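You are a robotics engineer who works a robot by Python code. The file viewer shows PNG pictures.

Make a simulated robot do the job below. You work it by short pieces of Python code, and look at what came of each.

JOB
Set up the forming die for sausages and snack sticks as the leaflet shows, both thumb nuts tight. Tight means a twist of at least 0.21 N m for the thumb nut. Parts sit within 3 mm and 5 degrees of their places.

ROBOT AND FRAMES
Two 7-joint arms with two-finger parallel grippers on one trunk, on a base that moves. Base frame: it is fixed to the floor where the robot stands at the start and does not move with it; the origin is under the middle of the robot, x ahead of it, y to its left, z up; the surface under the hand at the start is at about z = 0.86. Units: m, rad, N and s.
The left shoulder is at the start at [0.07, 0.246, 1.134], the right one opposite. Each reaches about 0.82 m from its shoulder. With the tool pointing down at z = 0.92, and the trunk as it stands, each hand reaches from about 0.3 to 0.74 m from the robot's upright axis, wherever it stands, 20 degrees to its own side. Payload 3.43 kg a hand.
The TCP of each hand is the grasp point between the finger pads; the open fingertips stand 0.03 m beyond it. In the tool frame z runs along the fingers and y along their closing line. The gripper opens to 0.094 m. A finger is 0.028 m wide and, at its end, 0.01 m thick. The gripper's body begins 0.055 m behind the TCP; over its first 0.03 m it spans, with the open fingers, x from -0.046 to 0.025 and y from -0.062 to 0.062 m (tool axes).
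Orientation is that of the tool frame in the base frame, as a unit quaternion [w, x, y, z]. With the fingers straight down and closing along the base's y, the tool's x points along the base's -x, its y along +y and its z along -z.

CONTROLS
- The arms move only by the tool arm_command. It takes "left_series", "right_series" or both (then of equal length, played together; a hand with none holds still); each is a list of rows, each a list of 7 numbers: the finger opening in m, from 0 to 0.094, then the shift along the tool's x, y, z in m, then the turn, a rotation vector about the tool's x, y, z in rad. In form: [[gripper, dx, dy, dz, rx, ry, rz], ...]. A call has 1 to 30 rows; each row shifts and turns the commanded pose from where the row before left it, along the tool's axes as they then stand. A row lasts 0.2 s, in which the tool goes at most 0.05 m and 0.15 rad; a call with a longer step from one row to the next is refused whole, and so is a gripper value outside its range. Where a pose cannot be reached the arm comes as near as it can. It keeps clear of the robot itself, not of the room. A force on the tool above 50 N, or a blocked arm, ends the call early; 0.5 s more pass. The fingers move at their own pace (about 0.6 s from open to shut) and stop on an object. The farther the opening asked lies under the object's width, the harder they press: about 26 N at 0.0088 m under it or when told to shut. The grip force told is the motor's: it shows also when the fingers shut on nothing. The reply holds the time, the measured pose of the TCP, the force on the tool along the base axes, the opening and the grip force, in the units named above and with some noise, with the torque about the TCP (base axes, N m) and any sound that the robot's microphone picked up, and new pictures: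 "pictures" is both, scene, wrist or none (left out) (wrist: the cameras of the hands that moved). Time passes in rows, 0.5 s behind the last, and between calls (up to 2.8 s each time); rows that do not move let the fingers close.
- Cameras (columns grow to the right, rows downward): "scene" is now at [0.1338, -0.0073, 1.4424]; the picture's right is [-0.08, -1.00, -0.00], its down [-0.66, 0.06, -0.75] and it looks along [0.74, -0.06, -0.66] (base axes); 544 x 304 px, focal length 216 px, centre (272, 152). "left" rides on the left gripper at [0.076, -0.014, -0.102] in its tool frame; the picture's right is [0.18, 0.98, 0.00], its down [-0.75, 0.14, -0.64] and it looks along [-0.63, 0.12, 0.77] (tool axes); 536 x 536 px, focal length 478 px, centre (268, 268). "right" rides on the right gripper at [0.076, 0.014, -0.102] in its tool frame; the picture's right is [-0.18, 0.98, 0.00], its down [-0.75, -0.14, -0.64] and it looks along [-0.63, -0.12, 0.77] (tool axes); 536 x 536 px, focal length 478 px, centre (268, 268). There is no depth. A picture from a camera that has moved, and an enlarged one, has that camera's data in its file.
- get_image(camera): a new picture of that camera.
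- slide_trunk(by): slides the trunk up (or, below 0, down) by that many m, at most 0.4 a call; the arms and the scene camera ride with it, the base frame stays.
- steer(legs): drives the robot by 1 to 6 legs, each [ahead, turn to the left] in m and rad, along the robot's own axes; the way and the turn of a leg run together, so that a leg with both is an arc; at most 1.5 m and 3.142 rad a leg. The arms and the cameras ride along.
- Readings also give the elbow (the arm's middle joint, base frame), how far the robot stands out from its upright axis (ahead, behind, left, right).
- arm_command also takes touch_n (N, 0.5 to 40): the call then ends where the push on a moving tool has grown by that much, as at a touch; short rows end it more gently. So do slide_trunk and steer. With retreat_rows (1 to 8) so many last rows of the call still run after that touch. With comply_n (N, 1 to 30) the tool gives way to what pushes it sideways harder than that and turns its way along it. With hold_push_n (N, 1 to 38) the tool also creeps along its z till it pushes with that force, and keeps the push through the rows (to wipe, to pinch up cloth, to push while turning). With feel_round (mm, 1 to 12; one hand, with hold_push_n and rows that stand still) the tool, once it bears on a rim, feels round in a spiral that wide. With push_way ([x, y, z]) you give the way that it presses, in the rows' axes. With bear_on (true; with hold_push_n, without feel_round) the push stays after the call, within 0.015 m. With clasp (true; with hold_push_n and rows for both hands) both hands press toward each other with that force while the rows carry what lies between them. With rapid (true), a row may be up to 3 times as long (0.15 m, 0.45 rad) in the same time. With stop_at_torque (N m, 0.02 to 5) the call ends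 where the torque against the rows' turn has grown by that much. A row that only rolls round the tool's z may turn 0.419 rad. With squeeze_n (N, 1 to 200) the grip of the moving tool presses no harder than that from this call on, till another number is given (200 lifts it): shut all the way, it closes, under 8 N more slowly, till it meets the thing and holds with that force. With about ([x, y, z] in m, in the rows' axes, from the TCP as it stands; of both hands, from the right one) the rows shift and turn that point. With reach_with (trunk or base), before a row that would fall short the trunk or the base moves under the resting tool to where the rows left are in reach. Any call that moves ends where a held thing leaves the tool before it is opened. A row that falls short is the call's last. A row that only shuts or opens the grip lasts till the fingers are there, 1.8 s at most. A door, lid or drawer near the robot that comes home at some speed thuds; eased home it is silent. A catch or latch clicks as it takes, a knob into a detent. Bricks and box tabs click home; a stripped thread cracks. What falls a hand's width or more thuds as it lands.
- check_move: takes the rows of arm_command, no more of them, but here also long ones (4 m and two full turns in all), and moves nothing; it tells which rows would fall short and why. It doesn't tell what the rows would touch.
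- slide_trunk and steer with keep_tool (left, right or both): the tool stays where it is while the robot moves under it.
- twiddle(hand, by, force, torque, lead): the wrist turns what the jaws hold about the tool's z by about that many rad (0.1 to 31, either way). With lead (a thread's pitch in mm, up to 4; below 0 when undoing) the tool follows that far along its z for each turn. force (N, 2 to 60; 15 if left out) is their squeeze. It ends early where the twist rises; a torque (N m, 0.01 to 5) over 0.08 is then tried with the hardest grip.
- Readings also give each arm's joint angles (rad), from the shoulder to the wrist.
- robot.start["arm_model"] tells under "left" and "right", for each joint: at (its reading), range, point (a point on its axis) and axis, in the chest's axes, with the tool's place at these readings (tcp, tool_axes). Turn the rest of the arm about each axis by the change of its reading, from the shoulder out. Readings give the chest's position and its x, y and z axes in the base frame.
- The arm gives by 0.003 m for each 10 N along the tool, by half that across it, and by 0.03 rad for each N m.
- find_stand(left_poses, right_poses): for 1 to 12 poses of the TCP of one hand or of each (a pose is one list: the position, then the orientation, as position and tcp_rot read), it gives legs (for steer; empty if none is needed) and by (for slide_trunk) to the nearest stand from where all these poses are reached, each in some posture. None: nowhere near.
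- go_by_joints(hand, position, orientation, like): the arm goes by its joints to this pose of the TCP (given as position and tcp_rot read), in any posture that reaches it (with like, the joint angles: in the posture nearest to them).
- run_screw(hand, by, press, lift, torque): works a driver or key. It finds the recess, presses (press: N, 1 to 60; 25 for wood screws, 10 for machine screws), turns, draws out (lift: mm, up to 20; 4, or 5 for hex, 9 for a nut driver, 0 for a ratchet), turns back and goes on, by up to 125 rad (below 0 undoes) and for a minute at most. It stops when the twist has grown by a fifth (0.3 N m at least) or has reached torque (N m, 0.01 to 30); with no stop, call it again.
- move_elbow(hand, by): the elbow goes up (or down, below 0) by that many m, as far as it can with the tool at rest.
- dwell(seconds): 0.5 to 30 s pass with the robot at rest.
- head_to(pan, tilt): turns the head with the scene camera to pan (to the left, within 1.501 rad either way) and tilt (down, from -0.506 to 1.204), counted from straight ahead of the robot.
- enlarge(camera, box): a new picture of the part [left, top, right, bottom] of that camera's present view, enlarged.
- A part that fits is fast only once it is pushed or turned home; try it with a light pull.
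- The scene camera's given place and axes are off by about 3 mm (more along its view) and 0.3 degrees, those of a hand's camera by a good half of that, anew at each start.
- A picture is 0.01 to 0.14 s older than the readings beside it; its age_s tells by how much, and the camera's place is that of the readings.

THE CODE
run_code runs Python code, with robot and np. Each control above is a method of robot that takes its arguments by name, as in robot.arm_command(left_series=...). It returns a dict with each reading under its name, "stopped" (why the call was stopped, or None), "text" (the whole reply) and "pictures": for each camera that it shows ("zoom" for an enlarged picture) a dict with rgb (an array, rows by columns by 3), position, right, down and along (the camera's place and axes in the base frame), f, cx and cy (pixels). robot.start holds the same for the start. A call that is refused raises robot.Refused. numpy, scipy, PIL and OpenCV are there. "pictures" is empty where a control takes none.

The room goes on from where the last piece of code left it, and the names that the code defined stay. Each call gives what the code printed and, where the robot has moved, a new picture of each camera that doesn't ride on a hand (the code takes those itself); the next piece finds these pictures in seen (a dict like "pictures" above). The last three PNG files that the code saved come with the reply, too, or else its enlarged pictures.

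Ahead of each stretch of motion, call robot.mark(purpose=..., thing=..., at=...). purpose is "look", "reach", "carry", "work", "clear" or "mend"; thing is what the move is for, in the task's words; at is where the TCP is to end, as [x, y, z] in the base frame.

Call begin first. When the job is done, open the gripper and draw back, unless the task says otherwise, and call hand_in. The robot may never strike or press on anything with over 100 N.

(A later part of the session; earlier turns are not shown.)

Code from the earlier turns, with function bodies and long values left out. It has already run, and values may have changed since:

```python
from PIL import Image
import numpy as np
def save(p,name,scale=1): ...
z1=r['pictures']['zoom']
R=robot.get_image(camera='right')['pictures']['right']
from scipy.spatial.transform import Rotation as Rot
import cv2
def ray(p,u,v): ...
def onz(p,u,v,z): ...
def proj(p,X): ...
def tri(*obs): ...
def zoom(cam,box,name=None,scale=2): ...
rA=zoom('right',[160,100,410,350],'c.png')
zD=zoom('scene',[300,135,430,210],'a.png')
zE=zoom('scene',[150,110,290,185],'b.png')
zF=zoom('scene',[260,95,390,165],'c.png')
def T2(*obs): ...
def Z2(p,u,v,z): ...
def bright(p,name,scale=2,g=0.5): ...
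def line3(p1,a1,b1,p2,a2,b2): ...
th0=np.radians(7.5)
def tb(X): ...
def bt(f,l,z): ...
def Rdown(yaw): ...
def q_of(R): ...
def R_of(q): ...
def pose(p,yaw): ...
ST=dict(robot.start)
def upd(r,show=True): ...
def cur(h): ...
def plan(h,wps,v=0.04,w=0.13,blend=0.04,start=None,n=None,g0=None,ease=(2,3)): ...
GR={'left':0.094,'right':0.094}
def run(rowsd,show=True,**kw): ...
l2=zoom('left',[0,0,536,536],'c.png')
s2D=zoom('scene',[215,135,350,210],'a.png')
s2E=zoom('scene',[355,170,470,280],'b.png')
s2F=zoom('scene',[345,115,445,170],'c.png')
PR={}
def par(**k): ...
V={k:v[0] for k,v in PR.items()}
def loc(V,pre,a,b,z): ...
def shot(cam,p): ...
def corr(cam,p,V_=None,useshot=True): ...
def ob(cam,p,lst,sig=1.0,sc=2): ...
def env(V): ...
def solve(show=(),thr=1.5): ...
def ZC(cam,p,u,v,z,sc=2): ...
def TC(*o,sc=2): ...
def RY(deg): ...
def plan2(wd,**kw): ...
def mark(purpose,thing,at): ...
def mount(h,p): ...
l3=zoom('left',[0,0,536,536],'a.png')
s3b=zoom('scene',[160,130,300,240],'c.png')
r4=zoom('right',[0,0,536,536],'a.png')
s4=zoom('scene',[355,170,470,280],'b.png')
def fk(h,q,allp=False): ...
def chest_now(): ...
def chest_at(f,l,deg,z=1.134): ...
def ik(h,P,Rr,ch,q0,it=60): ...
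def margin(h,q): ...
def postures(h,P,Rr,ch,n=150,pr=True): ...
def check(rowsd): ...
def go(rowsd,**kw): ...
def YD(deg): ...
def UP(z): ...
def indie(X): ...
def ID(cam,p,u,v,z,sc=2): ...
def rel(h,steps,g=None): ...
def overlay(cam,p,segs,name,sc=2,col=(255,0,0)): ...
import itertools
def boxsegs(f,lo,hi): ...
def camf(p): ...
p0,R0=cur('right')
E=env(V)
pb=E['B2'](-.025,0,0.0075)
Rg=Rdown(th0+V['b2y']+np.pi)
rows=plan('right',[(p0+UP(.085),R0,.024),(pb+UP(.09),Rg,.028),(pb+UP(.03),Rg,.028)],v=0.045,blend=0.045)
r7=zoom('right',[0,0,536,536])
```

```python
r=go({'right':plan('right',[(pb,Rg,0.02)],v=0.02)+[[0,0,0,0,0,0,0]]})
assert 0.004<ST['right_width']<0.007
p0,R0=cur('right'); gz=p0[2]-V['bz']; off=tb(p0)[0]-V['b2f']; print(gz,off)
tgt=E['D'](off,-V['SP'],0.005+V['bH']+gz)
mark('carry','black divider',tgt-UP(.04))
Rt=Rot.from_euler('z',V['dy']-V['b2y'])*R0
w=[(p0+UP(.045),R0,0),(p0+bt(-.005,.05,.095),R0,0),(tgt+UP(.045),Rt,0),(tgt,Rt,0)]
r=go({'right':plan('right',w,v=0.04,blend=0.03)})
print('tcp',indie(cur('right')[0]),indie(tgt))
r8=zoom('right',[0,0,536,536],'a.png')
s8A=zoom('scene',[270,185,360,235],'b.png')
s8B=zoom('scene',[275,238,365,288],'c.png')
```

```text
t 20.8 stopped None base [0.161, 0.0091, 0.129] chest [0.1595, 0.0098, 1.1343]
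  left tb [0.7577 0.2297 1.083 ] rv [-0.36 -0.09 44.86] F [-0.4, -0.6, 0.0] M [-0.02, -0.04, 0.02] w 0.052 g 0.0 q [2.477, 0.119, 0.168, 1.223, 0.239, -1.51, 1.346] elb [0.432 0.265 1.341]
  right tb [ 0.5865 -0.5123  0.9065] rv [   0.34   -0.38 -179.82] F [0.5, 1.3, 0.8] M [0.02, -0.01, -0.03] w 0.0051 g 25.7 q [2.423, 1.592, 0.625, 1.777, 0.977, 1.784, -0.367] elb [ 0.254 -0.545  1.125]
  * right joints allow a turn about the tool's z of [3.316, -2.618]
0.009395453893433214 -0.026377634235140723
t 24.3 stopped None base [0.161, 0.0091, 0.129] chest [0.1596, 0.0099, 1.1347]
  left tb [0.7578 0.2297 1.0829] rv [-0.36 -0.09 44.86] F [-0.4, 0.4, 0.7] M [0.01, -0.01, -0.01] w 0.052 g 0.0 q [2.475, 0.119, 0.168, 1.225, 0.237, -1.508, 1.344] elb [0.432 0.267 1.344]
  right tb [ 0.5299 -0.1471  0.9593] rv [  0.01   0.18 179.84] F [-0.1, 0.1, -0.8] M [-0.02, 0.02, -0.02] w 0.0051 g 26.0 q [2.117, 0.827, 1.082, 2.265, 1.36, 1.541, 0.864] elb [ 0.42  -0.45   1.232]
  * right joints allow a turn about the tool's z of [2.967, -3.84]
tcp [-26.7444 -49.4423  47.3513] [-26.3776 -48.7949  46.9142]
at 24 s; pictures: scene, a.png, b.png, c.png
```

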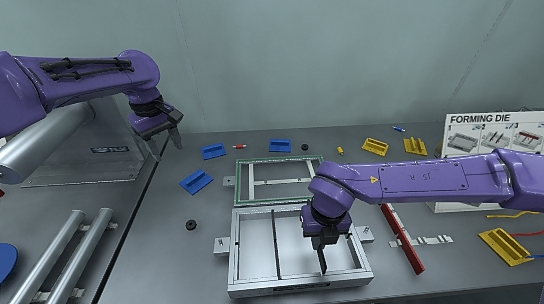

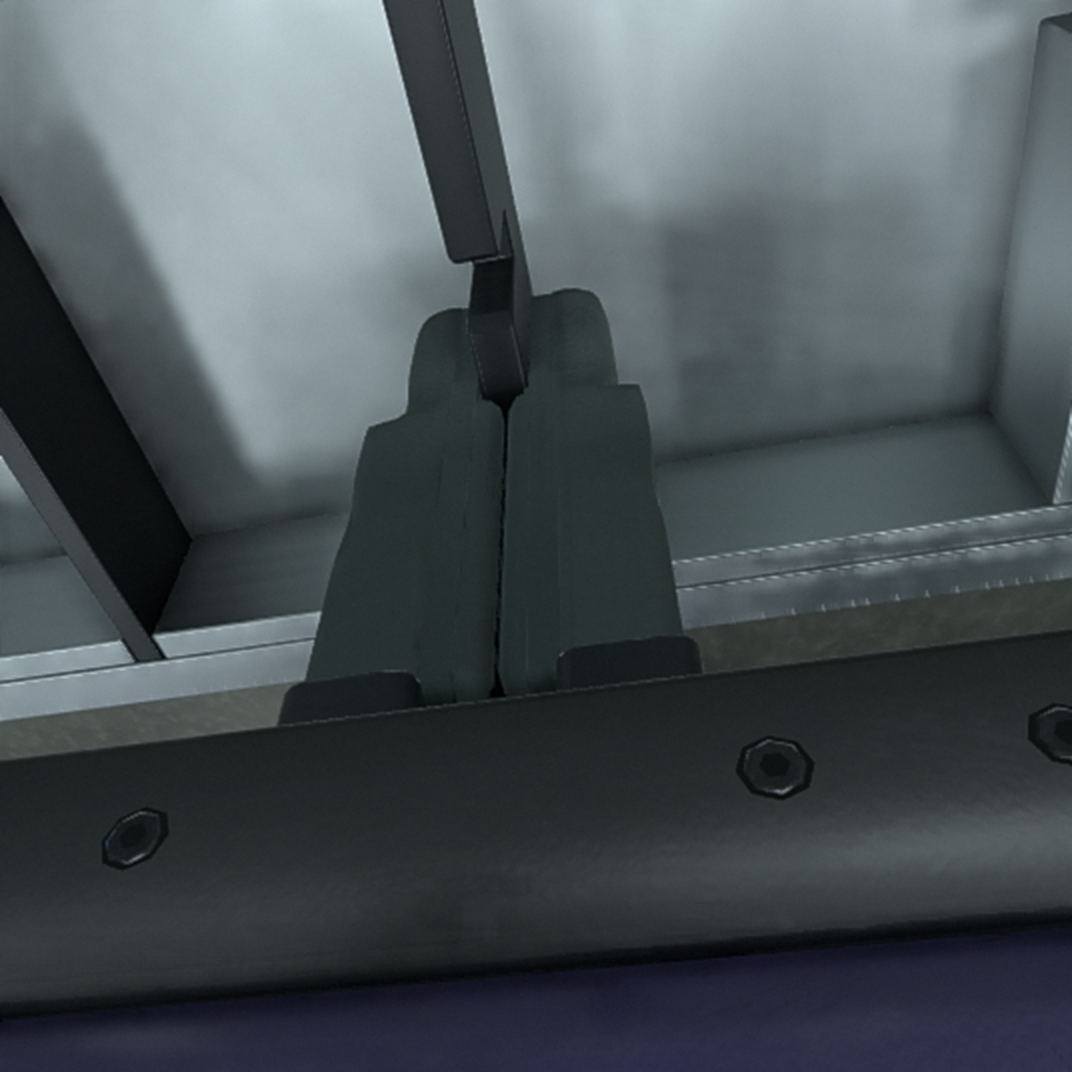

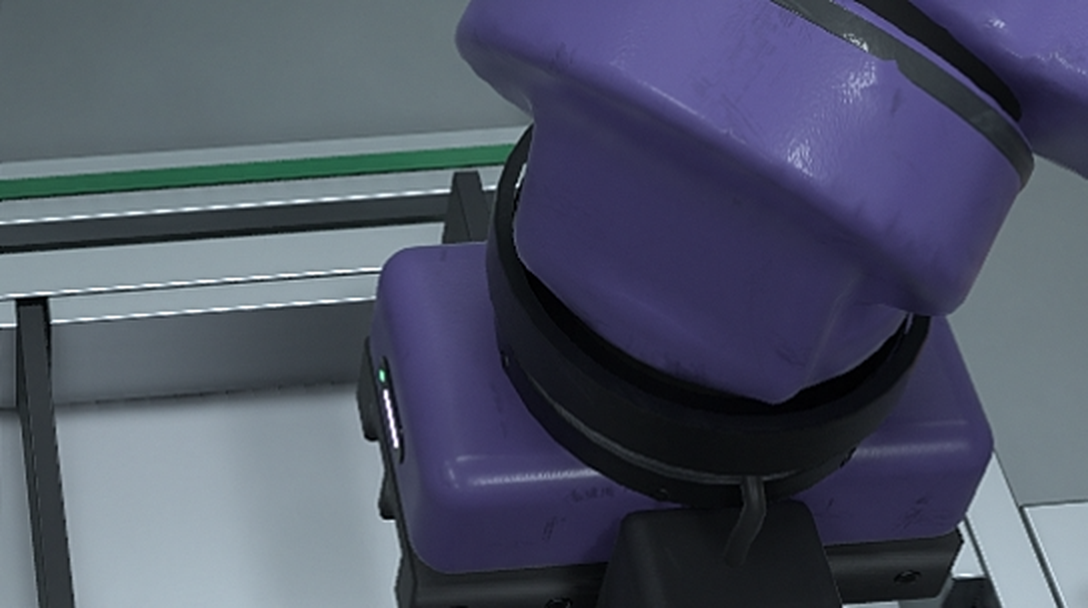

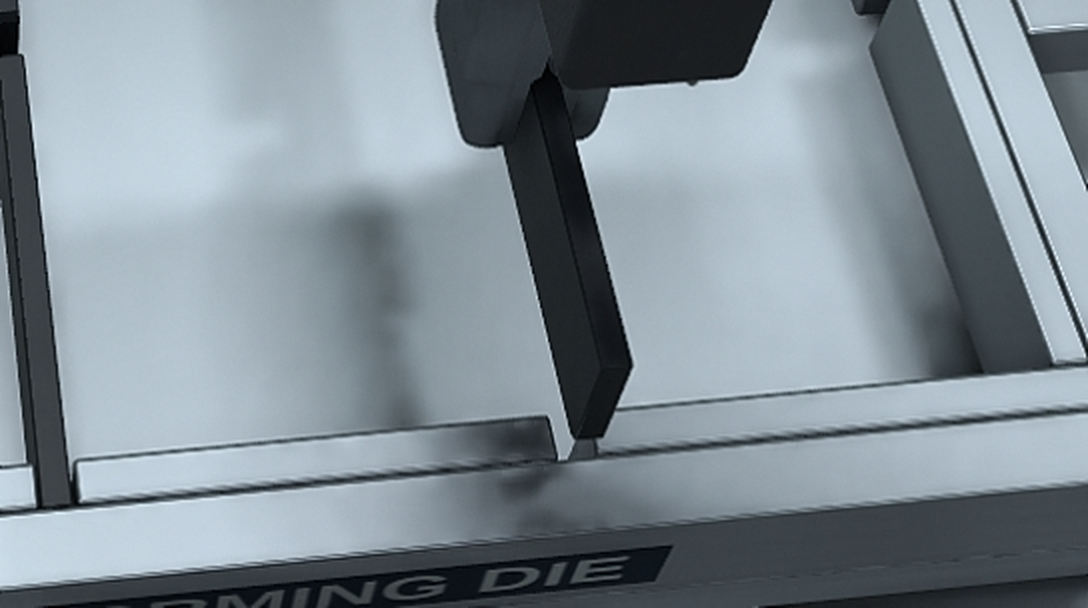

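```python
zt=0.9593-gz
print('slot ref',ID('scene',s8B,549,417,V['dz']),ID('scene',s8B,557,461,V['dz']),ID('scene',s8B,598,457,V['dz']))
print('near top',ID('scene',s8B,604,367,zt),ID('scene',s8B,633,365,zt),'bot',ID('scene',s8B,575,439,zt-V['bH']),ID('scene',s8B,602,437,zt-V['bH']))
print('far top',ID('scene',s8A,454,171,zt),ID('scene',s8A,478,170,zt))
print('hand',ID('right',r8,383,0,zt),ID('right',r8,441,0,zt),ID('right',r8,451,263,zt),ID('right',r8,468,318,zt),ID('right',r8,513,311,zt),'corner',ID('right',r8,991,412,V['dz']-V['FD']),ID('right',r8,1053,504,V['dz']))
```

```text
slot ref [-84.  -45.2   0. ] [-91.6 -44.7   0. ] [-91.6 -52.5   0. ]
near top [-89.5 -48.   38. ] [-89.6 -53.2  38. ] bot [-90.  -47.7   5.4] [-90.1 -52.8   5.4]
far top [ 91.8 -48.5  38. ] [ 91.6 -54.1  38. ]
hand [ 32.6 -46.5  38. ] [ 31.5 -52.4  38. ] [  3.9 -46.4  38. ] [ -3.6 -46.7  38. ] [ -3.7 -52.5  38. ] corner [ -83.3 -143.8  -34.3] [ -82.6 -143.3    0. ]
at 24 s; pictures: none, as the robot has not moved
```

```python
r=run({'right':rel('right',[(-0.3,1.7,-1.5,0.001),(0,0,-2),(0,0,-3)]+[(0,0,-5)]*6+[(0,0,-2.5),(0,0,-1.5),(0,0,-1),(0,0,-1)])},touch_n=5)
print(indie(cur('right')[0]),(-V['FD']+V['bH']+gz)*1000)
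s6=zoom('scene',[255,205,385,290],'c.png')
```

```text
t 27.2 stopped None base [0.161, 0.0091, 0.129] chest [0.1593, 0.0097, 1.1348]
  left tb [0.7574 0.2295 1.0832] rv [-0.36 -0.09 44.86] F [0.6, -0.6, -0.7] M [0.02, 0.03, 0.01] w 0.052 g 0.1 q [2.475, 0.119, 0.168, 1.225, 0.237, -1.508, 1.344] elb [0.432 0.267 1.344]
  right tb [ 0.5312 -0.1461  0.9168] rv [ -0.36   0.02 179.84] F [0.1, 0.3, 1.7] M [0.03, -0.1, 0.09] w 0.0051 g 26.0 q [2.033, 0.801, 1.031, 2.262, 1.279, 1.45, 0.937] elb [ 0.431 -0.45   1.221]
  * right joints allow a turn about the tool's z of [2.094, -3.84]
[-25.4947 -48.3992   4.8513] 7.5839759544464105
at 27 s; pictures: scene, c.png
```

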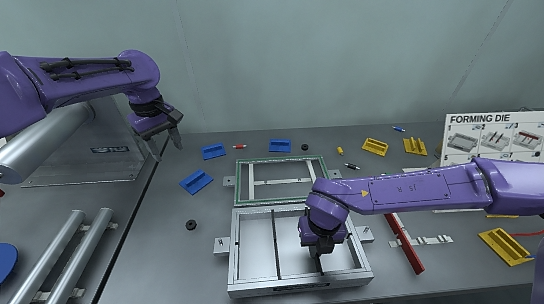

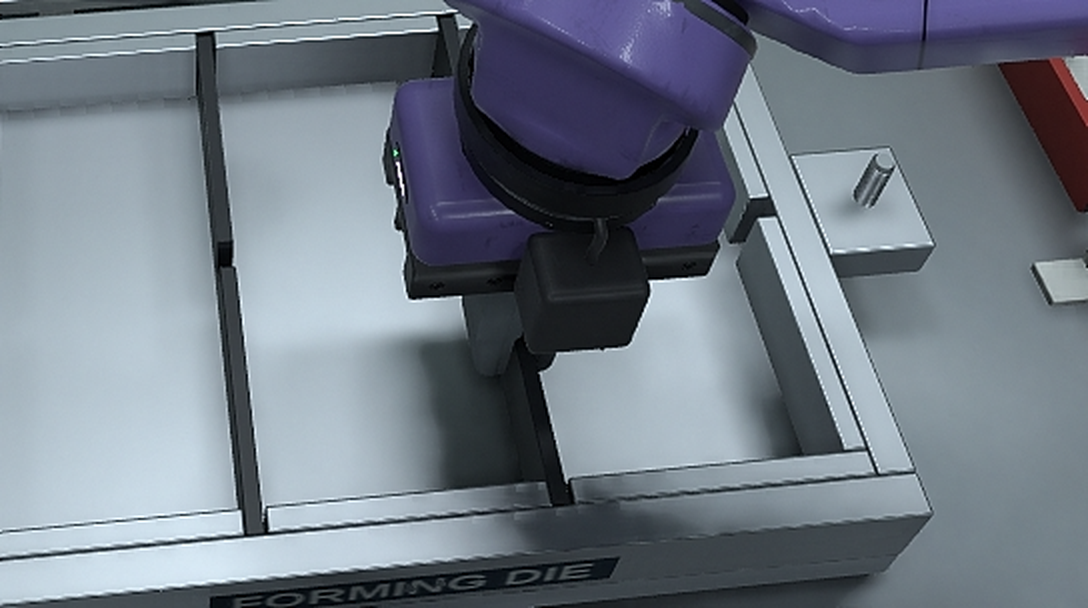

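```python
p0,R0=cur('right'); E=env(V)
mark('clear','black divider',p0+UP(.07))
pb=E['R'](0,0,0.0075); Rg=Rdown(th0+V['ry']+np.pi)
r=run({'right':[[0.022,0,0,0,0,0,0]]},show=False)
mark('reach','red divider',pb); p0,R0=cur('right')
r=go({'right':plan('right',[(p0+UP(.08),R0,.024),(pb+UP(.085),Rg,.028),(pb+UP(.03),Rg,.028)],v=0.045,blend=0.045)})
r9=zoom('right',[0,0,536,536]); print(mount('right',r9)[0],tb(pb))
overlay('right',r9,boxsegs(E['R'],(-V['rL'],-V['bt'],-V['bH']),(0.07,V['bt'],0)),'a.png')
s9=zoom('scene',[210,194,380,304],'b.png')
```

```text
t 30.5 stopped None base [0.161, 0.0091, 0.129] chest [0.1595, 0.0095, 1.1347]
  left tb [0.7576 0.2294 1.0831] rv [-0.36 -0.09 44.86] F [0.3, -0.4, -1.0] M [-0.02, -0.01, -0.02] w 0.052 g 0.0 q [2.475, 0.119, 0.168, 1.225, 0.237, -1.508, 1.344] elb [0.432 0.267 1.344]
  right tb [ 0.6136 -0.3907  0.9353] rv [  -0.37   -0.16 -179.59] F [0.7, 0.0, -1.0] M [0.01, 0.03, 0.0] w 0.0284 g 0.1 q [2.292, 1.299, 0.74, 1.918, 1.19, 1.674, 0.016] elb [ 0.317 -0.531  1.181]
  * right joints allow a turn about the tool's z of [2.967, -2.967]
[ 0.078   0.0132 -0.1022] [ 0.6128 -0.3922  0.9046]
at 31 s; pictures: scene, a.png, b.png
```

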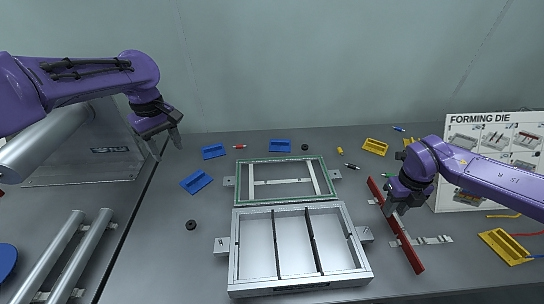

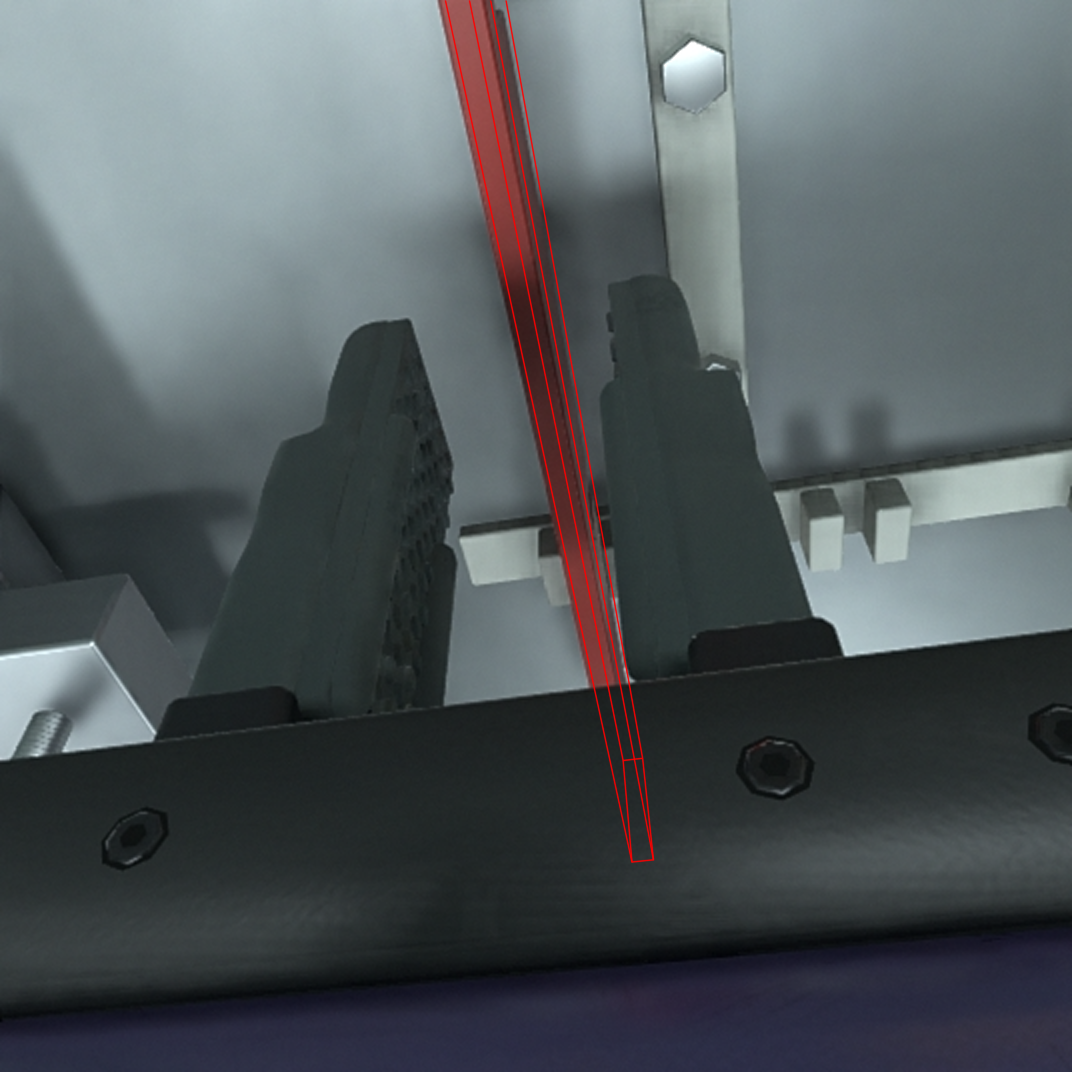

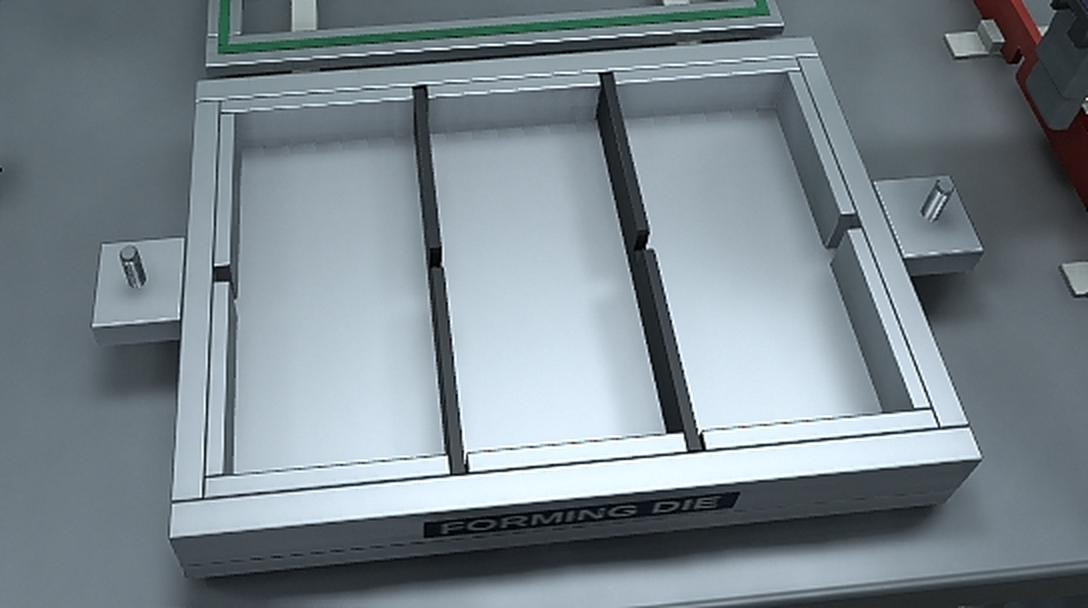

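```python
s9N=zoom('scene',[250,215,340,265])
r=go({'right':plan('right',[(pb+bt(0,.0005,0),Rg,0.02)],v=0.02)+[[0,0,0,0,0,0,0]]})
assert 0.004<ST['right_width']<0.007
p0,R0=cur('right'); gz=p0[2]-V['bz']; off=tb(p0)[0]-V['rf']; print(gz,off)
tgt=E['D'](0,off,0.006+V['bH']+gz)
mark('carry','red divider',tgt-UP(.041))
def RZ(deg,R): return Rot.from_euler('z',np.radians(deg))*R
Rt=RZ(90+np.degrees(V['dy']-V['ry']),R0)
w=[(p0+UP(.035),R0,0),(p0+bt(-.005,.02,.10),RZ(10,R0),0),(tgt+UP(.045),RZ(-3,Rt),0),(tgt,Rt,0)]
r=go({'right':plan('right',w,v=0.035,w=0.14,blend=0.03)})
print('tcp',indie(cur('right')[0]),indie(tgt))
r10=zoom('right',[0,0,536,536],'a.png')
s10A=zoom('scene',[205,215,295,265],'b.png')
s10B=zoom('scene',[295,210,385,260],'c.png')
```

```text
t 32.4 stopped None base [0.161, 0.0091, 0.129] chest [0.1594, 0.0095, 1.1347]
  left tb [0.7575 0.2292 1.0831] rv [-0.36 -0.09 44.86] F [-0.6, 0.4, 0.6] M [-0.03, -0.01, -0.02] w 0.052 g 0.0 q [2.475, 0.119, 0.168, 1.225, 0.237, -1.508, 1.344] elb [0.432 0.267 1.344]
  right tb [ 0.6141 -0.3924  0.9049] rv [  -0.38   -0.34 -179.7 ] F [0.3, 0.3, 1.3] M [0.01, -0.07, -0.1] w 0.0054 g 25.7 q [2.22, 1.288, 0.726, 1.908, 1.197, 1.573, 0.063] elb [ 0.321 -0.532  1.177]
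  * right joints allow a turn about the tool's z of [2.967, -2.967]
0.0077954538934332795 0.001306513512444818
t 36.3 stopped None base [0.161, 0.0091, 0.129] chest [0.1597, 0.0098, 1.135]
  left tb [0.7577 0.2296 1.0829] rv [-0.36 -0.09 44.86] F [-0.6, 0.3, -0.9] M [-0.01, 0.01, -0.02] w 0.052 g 0.0 q [2.475, 0.119, 0.168, 1.225, 0.237, -1.506, 1.344] elb [0.432 0.267 1.344]
  right tb [ 0.5575 -0.0967  0.959 ] rv [  0.24  -0.27 -90.12] F [-0.7, -0.3, -1.8] M [-0.01, 0.0, 0.0] w 0.0054 g 26.3 q [2.098, 0.599, 1.098, 2.094, 1.454, 1.463, -0.653] elb [ 0.453 -0.398  1.25 ]
  * right joints allow a turn about the tool's z of [3.665, -2.269]
tcp [ 0.9966  0.9168 47.0513] [-0.      1.3065 46.3142]
at 36 s; pictures: scene, a.png, b.png, c.png
```

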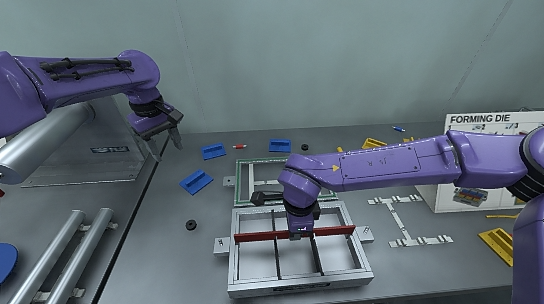

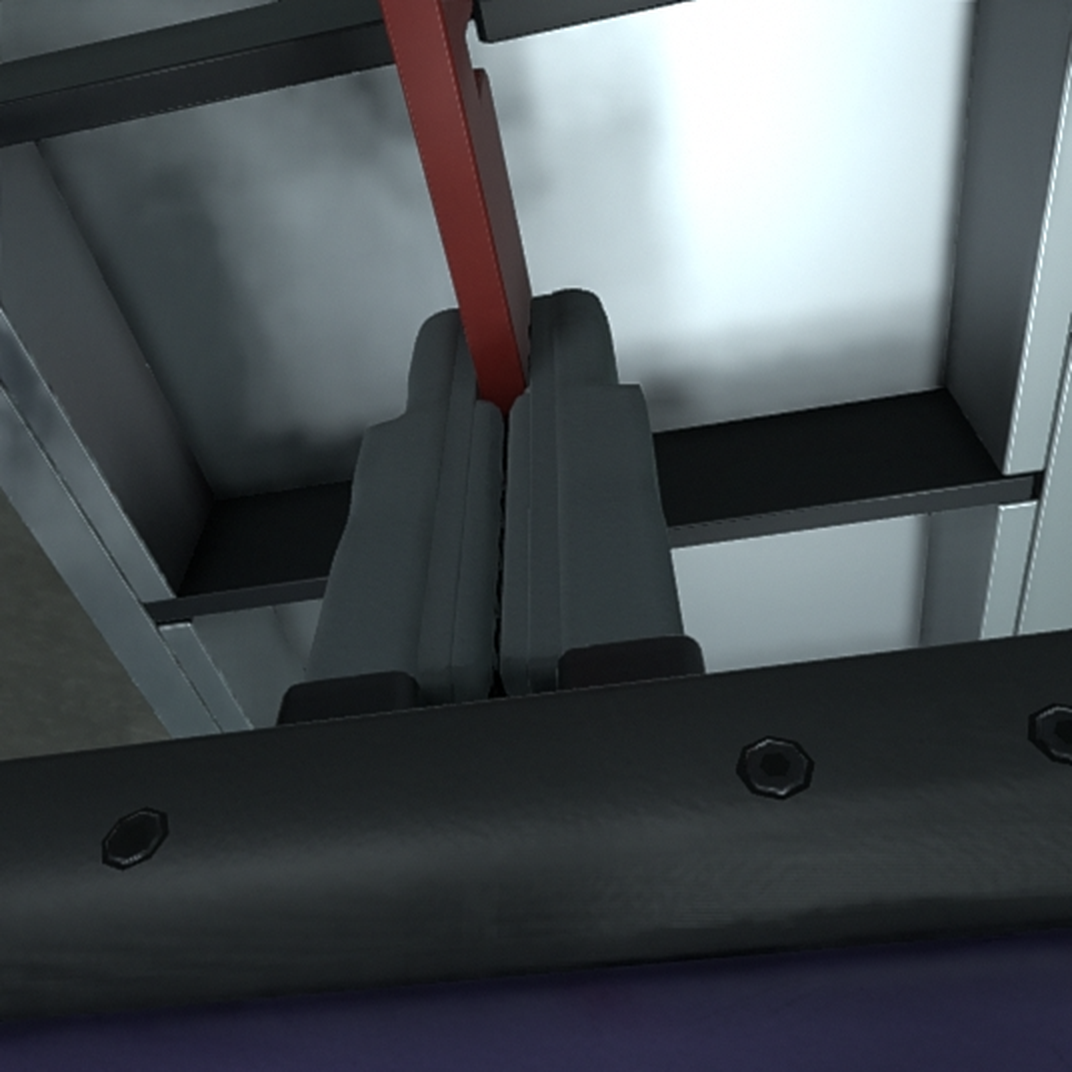

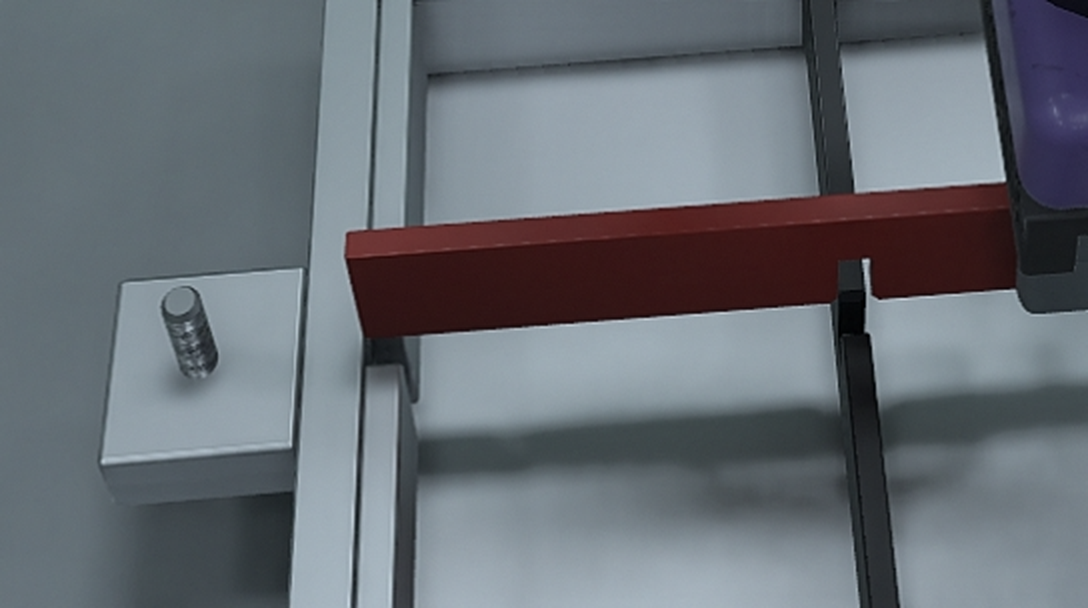

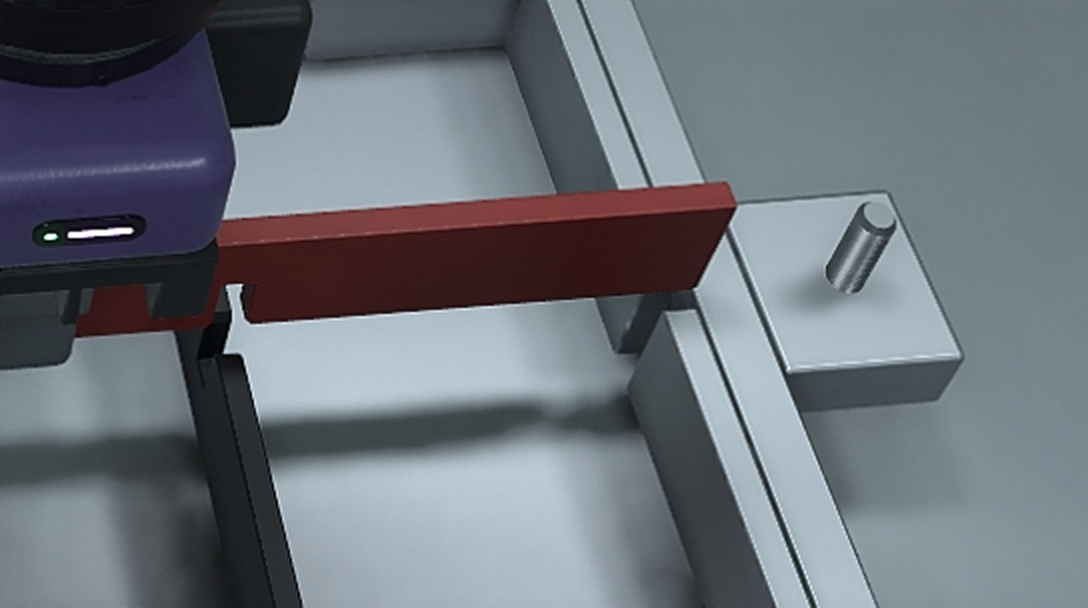

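```python
zt=0.959-gz; dz=V['dz']
print('refs',ID('scene',s10A,365,366,dz),ID('scene',s10A,402,363,dz),ID('scene',s10B,696,309,dz),ID('scene',s10B,666,311,dz),ID('scene',s10A,180,299,dz+V['SH']),ID('scene',s10B,878,216,dz+V['SH']))
print('L top',ID('scene',s10A,345,258,zt),ID('scene',s10A,346,232,zt),'bot',ID('scene',s10A,364,339,zt-V['bH']))
print('R top',ID('scene',s10B,737,206,zt),ID('scene',s10B,727,182,zt),'bot',ID('scene',s10B,697,288,zt-V['bH']))
print('black notch near edges',ID('scene',s10A,856,334,dz-.002),ID('scene',s10B,231,355,dz-.002))
print('hand',ID('right',r10,381,0,zt),ID('right',r10,440,0,zt),ID('right',r10,481,395,zt),ID('right',r10,524,385,zt))
print('hand refs',ID('right',r10,176,597,dz),ID('right',r10,1003,475,dz),ID('right',r10,141,603,dz),ID('right',r10,1044,470,dz),ID('right',r10,946,389,dz-V['FD']),ID('right',r10,975,0,dz-V['FD']),ID('right',r10,216,498,dz-V['FD']),ID('right',r10,36,143,dz-V['FD']),ID('right',r10,0,307,dz),ID('right',r10,1072,45,dz))
```

```text
refs [ -3.4 151.4   0. ] [ -3.4 143.8   0. ] [  -3.8 -151.     0. ] [  -3.6 -144.5    0. ] [  0.7 185.6  26.5] [   0.1 -185.1   26.5]
L top [ -0.2 151.2  39.3] [  5.3 151.2  39.3] bot [ -0.9 151.    6.7]
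R top [  -1.9 -150.4   39.3] [   3.5 -150.4   39.3] bot [  -2.5 -150.     6.7]
black notch near edges [-4.4 49.2 -2. ] [ -4.3 -49.7  -2. ]
hand [-1.4 62.  39.3] [ 4.4 60.9 39.3] [-1.8 15.8 39.3] [ 4.  16.2 39.3]
hand refs [-82.2 -42.8   0. ] [ 84.7 -43.1   0. ] [-90.1 -43.    0. ] [ 92.1 -43.4   0. ] [ 85.5 -45.1 -34.3] [ 84.1  31.9 -34.3] [-82.5 -42.9 -34.3] [-82.4  40.2 -34.3] [-82.9  24.4   0. ] [85.3 32.4  0. ]
at 36 s; pictures: none, as the robot has not moved
```

```python
r=run({'right':rel('right',[(-0.8,-0.2,-2,0.0045),(0,0,-3),(0,0,-3)]+[(0,0,-5)]*6+[(0,0,-2.5),(0,0,-1.5),(0,0,-1),(0,0,-1)])},touch_n=6)
print(indie(cur('right')[0]),(-V['FD']+V['bH']+gz)*1000)
s6=zoom('scene',[210,194,380,304],'c.png')
```

```text
t 39.0 stopped None base [0.161, 0.0091, 0.129] chest [0.1592, 0.0104, 1.135]
  left tb [0.7574 0.2296 1.0831] rv [-0.36 -0.09 44.86] F [0.8, 0.1, 0.2] M [0.02, 0.0, 0.03] w 0.052 g 0.1 q [2.475, 0.119, 0.168, 1.225, 0.237, -1.506, 1.344] elb [0.432 0.267 1.344]
  right tb [ 0.5558 -0.0961  0.9171] rv [  0.23  -0.4  -89.63] F [-0.7, 0.1, 2.5] M [-0.31, -0.03, -0.11] w 0.0054 g 26.2 q [2.021, 0.574, 1.049, 2.093, 1.386, 1.381, -0.593] elb [ 0.468 -0.395  1.234]
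  * right joints allow a turn about the tool's z of [3.665, -2.443]
[-0.7343  1.5525  5.1513] 5.983975954446476
at 39 s; pictures: scene, c.png
```

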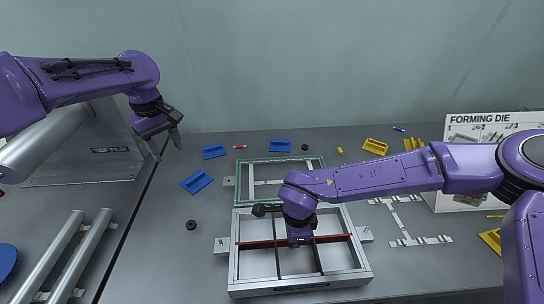

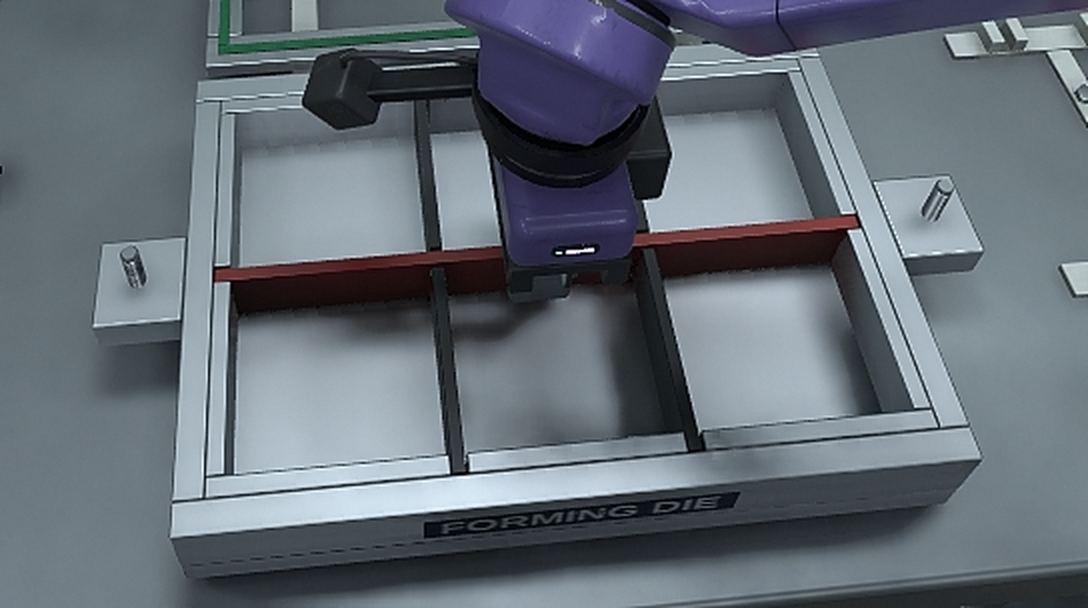

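```python
par(PW=.0395,PL=.0445,PT=.008,RW=.006,RL=.034,RH=.03,YW=.015,YI=.008,YH=.034,YL=.034,
    u1f=.816,u1l=.205,u1y=.79,u2f=.989,u2l=-.11,u2y=-.127,u3f=.9756,u3l=.165,u3y=.297,y1f=.9456,y1l=-.503,y1y=-.66,y2f=.932,y2l=-.667,y2y=1.16,y3f=.512,y3l=-.67,y3y=-1.41)
def crn(n,l): return [(f"P('{n}',{a}*PW,{b}*PL,PT)",u,v) for a,b,u,v in l]
ob('left',l3,crn('u1',[(1,-1,212,223),(1,1,473,262),(-1,1,504,12)])+[("P('u1',-RW,-RL,RH)",217,107),("P('u1',RW,-RL,RH)",217,147),("P('u1',RW,RL,RH)",457,183),("P('u1',-RW,RL,RH)",461,146),("P('u1',-RW,-RL,PT)",228,92),("P('u1',-RW,RL,PT)",463,128)]+crn('u3',[(-1,1,105,282),(1,1,25,430)]))
ob('scene',s3b,crn('u1',[(1,1,260,295),(-1,1,337,355),(-1,-1,452,269),(1,-1,375,214)])+crn('u3',[(1,1,381,95),(-1,1,398,162),(-1,-1,524,132),(1,-1,499,69)])+crn('u2',[(1,1,764,48),(-1,1,758,115),(-1,-1,881,118),(1,-1,879,52)])+[('F(0,STU)',537,280),('F(-GW,GL)',577,407),('F(GW,-GL)',1046,141),('D(OW,OL)',556,436),('@nut2:0',959,89),('@nut1:.875',326,519)])
ob('scene',s2D,crn('u2',[(1,1,443,32),(-1,1,433,128),(-1,-1,613,134),(1,-1,610,37)]))
ob('scene',zE,crn('u1',[(1,1,90,412),(-1,1,203,470),(1,-1,233,312)]))
ob('left',l2,crn('u1',[(-1,-1,641,490),(-1,1,819,396),(1,-1,723,592)])+crn('u3',[(-1,-1,519,669),(-1,1,684,656)])+[('@nut1:0',892,120)])
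ob('scene',s2F,crn('y1',[(-1,1,183,362),(-1,-1,431,450),(1,-1,480,334),(1,1,244,256)])+[("P('y1',YW,YL,YH)",263,252),("P('y1',YW,-YL,YH)",463,320),("P('y1',-YW,-YL,YH)",440,369),("P('y1',-YW,YL,YH)",240,297),("P('y1',-YW,YL,PT)",226,334),("P('y1',-YW,-YL,PT)",421,405)])
ob('scene',zF,crn('y1',[(-1,1,516,233),(-1,-1,673,271),(1,-1,704,202)])+crn('y2',[(1,1,818,233),(-1,1,962,245),(-1,-1,937,163),(1,-1,804,152)])+[("P('y1',YW,YL,YH)",564,159),("P('y1',YW,-YL,YH)",688,187),("P('y1',-YW,-YL,YH)",675,217),("P('y1',-YW,YL,YH)",546,187)])
sd=solve(show=[k for k in PR if k[:2] in('u1','u2','u3','y1','y2','nu')]+'PW PL PT RW RL RH YW YH YL tz df dl left_t0 left_t1 left_t2'.split(),thr=3)
E=env(V)
for n in ('nut1','nut2'): print(n,tb(np.array([V[n+'_'+a] for a in 'xyz'])))
print('u1 grasp'); postures('left',E['P']('u1',0,0,.045),RY(-45),chest_now(),60)
print('u3 grasp, base -65'); postures('left',E['P']('u3',0,0,.045),RY(-73),chest_at(.16,-.012,-65),60)
print('place right, base -65'); postures('left',E['D'](.0435,-.098,.01),RY(-90),chest_at(.16,-.012,-65),60)
print('place mid, base -65'); postures('left',E['D'](.0435,0,.01),RY(-90),chest_at(.16,-.012,-65),60)
```

```text
rms 0.617785360106729
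df=556.4±0.3, dl=-97.5±0.3, tz=859.6±1.6, left_t0=-0.4±0.7, left_t1=-0.0±1.0, left_t2=-2.1±1.2, nut2_x=981.2±6.2, nut2_y=-81.5±1.0, nut2_z=875.8±4.9, PW=39.6±0.2, PL=44.9±0.1, PT=6.4±1.1, RW=5.5±0.2, RL=36.8±0.2, RH=25.6±1.4, YW=16.6±0.4, YH=25.9±1.1, YL=36.5±0.2, u1f=817.2±0.9, u1l=206.6±0.6, u1y=814.9±3.2, u2f=990.4±1.3, u2l=-109.4±0.7, u2y=-132.5±6.3, u3f=976.6±1.3, u3l=166.3±0.8, u3y=299.8±5.9, y1f=946.9±1.3, y1l=-504.5±1.0, y1y=-677.0±4.2, y2f=933.3±1.7, y2l=-668.8±1.4, y2y=1174.6±8.3, nut1_x=612.4±0.9, nut1_y=271.5±1.2, nut1_z=876.6±2.8
nut1 [0.6426 0.1892 0.8766]
nut2 [ 0.9621 -0.2089  0.8758]
u1 grasp
    [ 1.95 -0.21 -0.32  0.88  0.78 -1.32 -0.52] elb [0.5  0.18 1.21] m 0.19
    [ 1.97 -0.    0.1   0.88  0.26 -1.29 -0.34] elb [0.51 0.23 1.22] m 0.4
    [ 1.92  0.19  0.5   0.88 -0.2  -1.36 -0.13] elb [0.51 0.28 1.21] m 0.59
    [ 1.81  0.32  0.86  0.88 -0.54 -1.49  0.03] elb [0.51 0.31 1.18] m 0.72
    [ 1.5   0.43  1.57  0.88 -1.03 -1.82  0.25] elb [0.5  0.33 1.12] m 0.83
    [ 1.31  0.39  1.99  0.88 -1.28 -2.04  0.33] elb [0.5  0.32 1.08] m 0.57
    [ 1.11  0.22  2.57  0.88 -1.65 -2.32  0.36] elb [0.5  0.28 1.03] m 0.0
    [ 1.11 -0.32 -2.57  0.88 -1.52  2.31  1.31] elb [0.49 0.16 1.03] m 0.0
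    [ 1.9  -0.31 -0.54  0.88 -2.86  1.39  1.76] elb [0.5  0.16 1.2 ] m 0.0
    [ 1.98 -0.08 -0.05  0.88  2.86  1.29  2.01] elb [0.51 0.21 1.22] m 0.0
    [1.92 0.19 0.49 0.88 2.18 1.36 2.24] elb [0.51 0.27 1.21] m 0.59
    [1.67 0.4  1.2  0.88 1.37 1.64 2.3 ] elb [0.51 0.32 1.15] m 0.7
    [1.54 0.43 1.5  0.88 1.05 1.79 2.26] elb [0.51 0.33 1.12] m 0.74
    [1.36 0.41 1.88 0.88 0.63 1.98 2.15] elb [0.5  0.32 1.09] m 0.69
    [ 1.13  0.26  2.47  0.88 -0.1   2.28  1.85] elb [0.5  0.29 1.04] m 0.09
u3 grasp, base -65
    [-0.98  1.21 -1.91  0.96 -1.2  -1.99 -0.43] elb [0.64 0.2  1.08] m 0.17
    [ 1.06  0.85 -1.64  0.96  2.86 -2.16 -1.14] elb [ 0.69 -0.01  1.05] m 0.0
    [ 2.43  1.01 -1.17  0.96  0.77 -1.28 -1.33] elb [0.69 0.05 1.22] m 0.54
    [ 2.97  1.13 -1.14  0.96  0.1  -1.26 -1.06] elb [0.67 0.12 1.23] m 0.0
    [ 1.56  1.88  1.44  0.96 -0.94 -1.75 -0.53] elb [0.65 0.2  1.13] m 0.68
    [ 0.96  1.88  1.68  0.96 -0.69 -1.55 -0.65] elb [0.65 0.19 1.17] m 0.68
    [-1.15  2.22  1.86  0.96  1.4  -1.47 -1.45] elb [0.7  0.   1.19] m 0.0
    [ 0.36  1.93  1.9   0.96 -0.35 -1.37 -0.83] elb [0.66 0.16 1.21] m 0.64
    [ 0.06  1.97  1.97  0.96 -0.11 -1.3  -0.95] elb [0.67 0.14 1.22] m 0.59
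    [-0.56  1.14 -1.99  0.96  0.18  2.2   1.21] elb [0.64 0.18 1.05] m 0.57
    [-1.01  1.21 -1.9   0.96  0.65  1.98  1.4 ] elb [0.64 0.2  1.09] m 0.14
    [ 1.08  0.85 -1.64  0.96 -1.79  2.15  0.5 ] elb [ 0.69 -0.01  1.06] m 0.72
    [ 1.63  0.87 -1.41  0.96 -2.25  1.71  0.67] elb [ 0.7  -0.02  1.14] m 0.62
    [ 2.03  0.93 -1.27  0.96 -2.63  1.45  0.86] elb [0.7  0.01 1.19] m 0.23
    [ 2.97  1.13 -1.14  0.96  2.55  1.26  1.38] elb [0.67 0.12 1.23] m 0.0
    [ 2.7   1.07 -1.14  0.96  2.86  1.25  1.25] elb [0.68 0.09 1.23] m 0.0
    [2.14 1.93 1.23 0.96 0.65 1.99 1.4 ] elb [0.64 0.2  1.09] m 0.64
    [1.54 1.88 1.45 0.96 1.13 1.74 1.53] elb [0.65 0.2  1.13] m 0.68
    [0.67 1.9  1.8  0.96 1.76 1.46 1.57] elb [0.65 0.18 1.19] m 0.67
    [-0.91  2.17  1.93  0.96 -2.86  1.35  0.98] elb [0.69 0.03 1.21] m 0.0
    [-0.3   2.04  2.    0.96  2.69  1.25  1.33] elb [0.68 0.1  1.23] m 0.17
place right, base -65
    [-0.65  1.54 -2.57  2.37 -1.05 -1.86  0.94] elb [0.69 0.13 1.13] m 0.0
    [-1.15  1.55 -2.07  2.37 -1.05 -1.84  0.93] elb [0.69 0.13 1.13] m 0.0
    [ 2.67 -0.4  -0.4   2.37  1.13 -0.78 -1.26] elb [ 0.38 -0.15  1.36] m 0.0
    [ 2.74 -0.22 -0.33  2.37  0.82 -0.63 -1.09] elb [ 0.42 -0.12  1.39] m 0.14
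    [ 2.81  0.   -0.27  2.37  0.32 -0.53 -0.72] elb [ 0.47 -0.08  1.4 ] m 0.14
    [ 1.29  1.59  1.78  2.37 -1.05 -1.83  0.92] elb [0.69 0.13 1.13] m 0.14
    [ 0.94  1.59  2.12  2.37 -1.05 -1.82  0.92] elb [0.69 0.13 1.13] m 0.14
    [ 0.49  1.6   2.56  2.37 -1.05 -1.81  0.91] elb [0.69 0.13 1.14] m 0.0
    [-0.65  1.54 -2.57  2.37  0.91  1.86  2.9 ] elb [0.69 0.13 1.13] m 0.0
    [ 2.67 -0.4  -0.4   2.37 -2.41  0.78  1.47] elb [ 0.38 -0.15  1.36] m 0.0
    [ 2.85  0.14 -0.23  2.37  2.86  0.53  2.43] elb [ 0.5  -0.05  1.4 ] m 0.0
    [2.97 1.7  0.13 2.37 0.78 2.   2.82] elb [0.68 0.13 1.09] m 0.0
    [1.26 1.59 1.8  2.37 0.94 1.83 2.91] elb [0.69 0.13 1.13] m 0.09
    [0.49 1.6  2.57 2.37 0.96 1.8  2.93] elb [0.69 0.13 1.14] m 0.0
place mid, base -65
at 39 s; pictures: none, as the robot has not moved
```

```python
p0,R0=cur('right')
mark('clear','red divider',bt(.54,-.37,1.06))
r=run({'right':[[0.022,0,0,0,0,0,0]]},show=False); p0,R0=cur('right')
GZ=0.0395
pb=E['P']('u1',0,0,GZ); Rg=Rdown(th0+V['u1y']-np.pi/2)
mark('reach','blue sausage insert',pb)
rows=plan2({'right':[(p0+UP(.08),R0,.024),(bt(.54,-.37,1.06),RY(205),.04)],'left':[(pb+UP(.09),RZ(4,Rg),.04),(pb+UP(.045),Rg,.036)]},v=0.04,w=0.14,blend=0.04)
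r=go(rows)
l11=zoom('left',[0,0,536,536]); print(mount('left',l11)[0],tb(pb))
def insegs(n,rw,rh): 
    f=lambda a,b,z:E['P'](n,a,b,z)
    return boxsegs(f,(-V['PW'],-V['PL'],V['PT']),(V['PW'],V['PL'],V['PT']))+boxsegs(f,(-rw,-V['RL'],rh),(rw,V['RL'],rh))
overlay('left',l11,insegs('u1',V['RW'],V['RH']),'a.png')
s11=zoom('scene',[210,194,380,304],'b.png')
```

```text
t 43.6 stopped None base [0.161, 0.0091, 0.129] chest [0.1595, 0.0103, 1.1349]
  left tb [0.8186 0.2057 0.9426] rv [  0.12  -0.01 -43.14] F [-0.8, 0.6, -0.3] M [-0.01, -0.01, 0.01] w 0.0368 g 0.1 q [1.993, 0.175, 0.464, 0.892, -0.124, -1.428, -0.087] elb [0.502 0.272 1.229]
  right tb [ 0.5406 -0.3696  1.0572] rv [   0.49    0.13 -155.09] F [-0.2, 0.4, -0.7] M [-0.01, -0.03, 0.01] w 0.0404 g 0.0 q [2.712, 1.499, 0.757, 2.161, 0.997, 2.258, -0.595] elb [ 0.265 -0.542  1.164]
  * left joints allow a turn about the tool's z of [3.142, -3.491]
  * right joints allow a turn about the tool's z of [3.491, -2.443]
[ 0.0763 -0.0157 -0.1001] [0.8172 0.2066 0.8991]
at 44 s; pictures: scene, a.png, b.png
```

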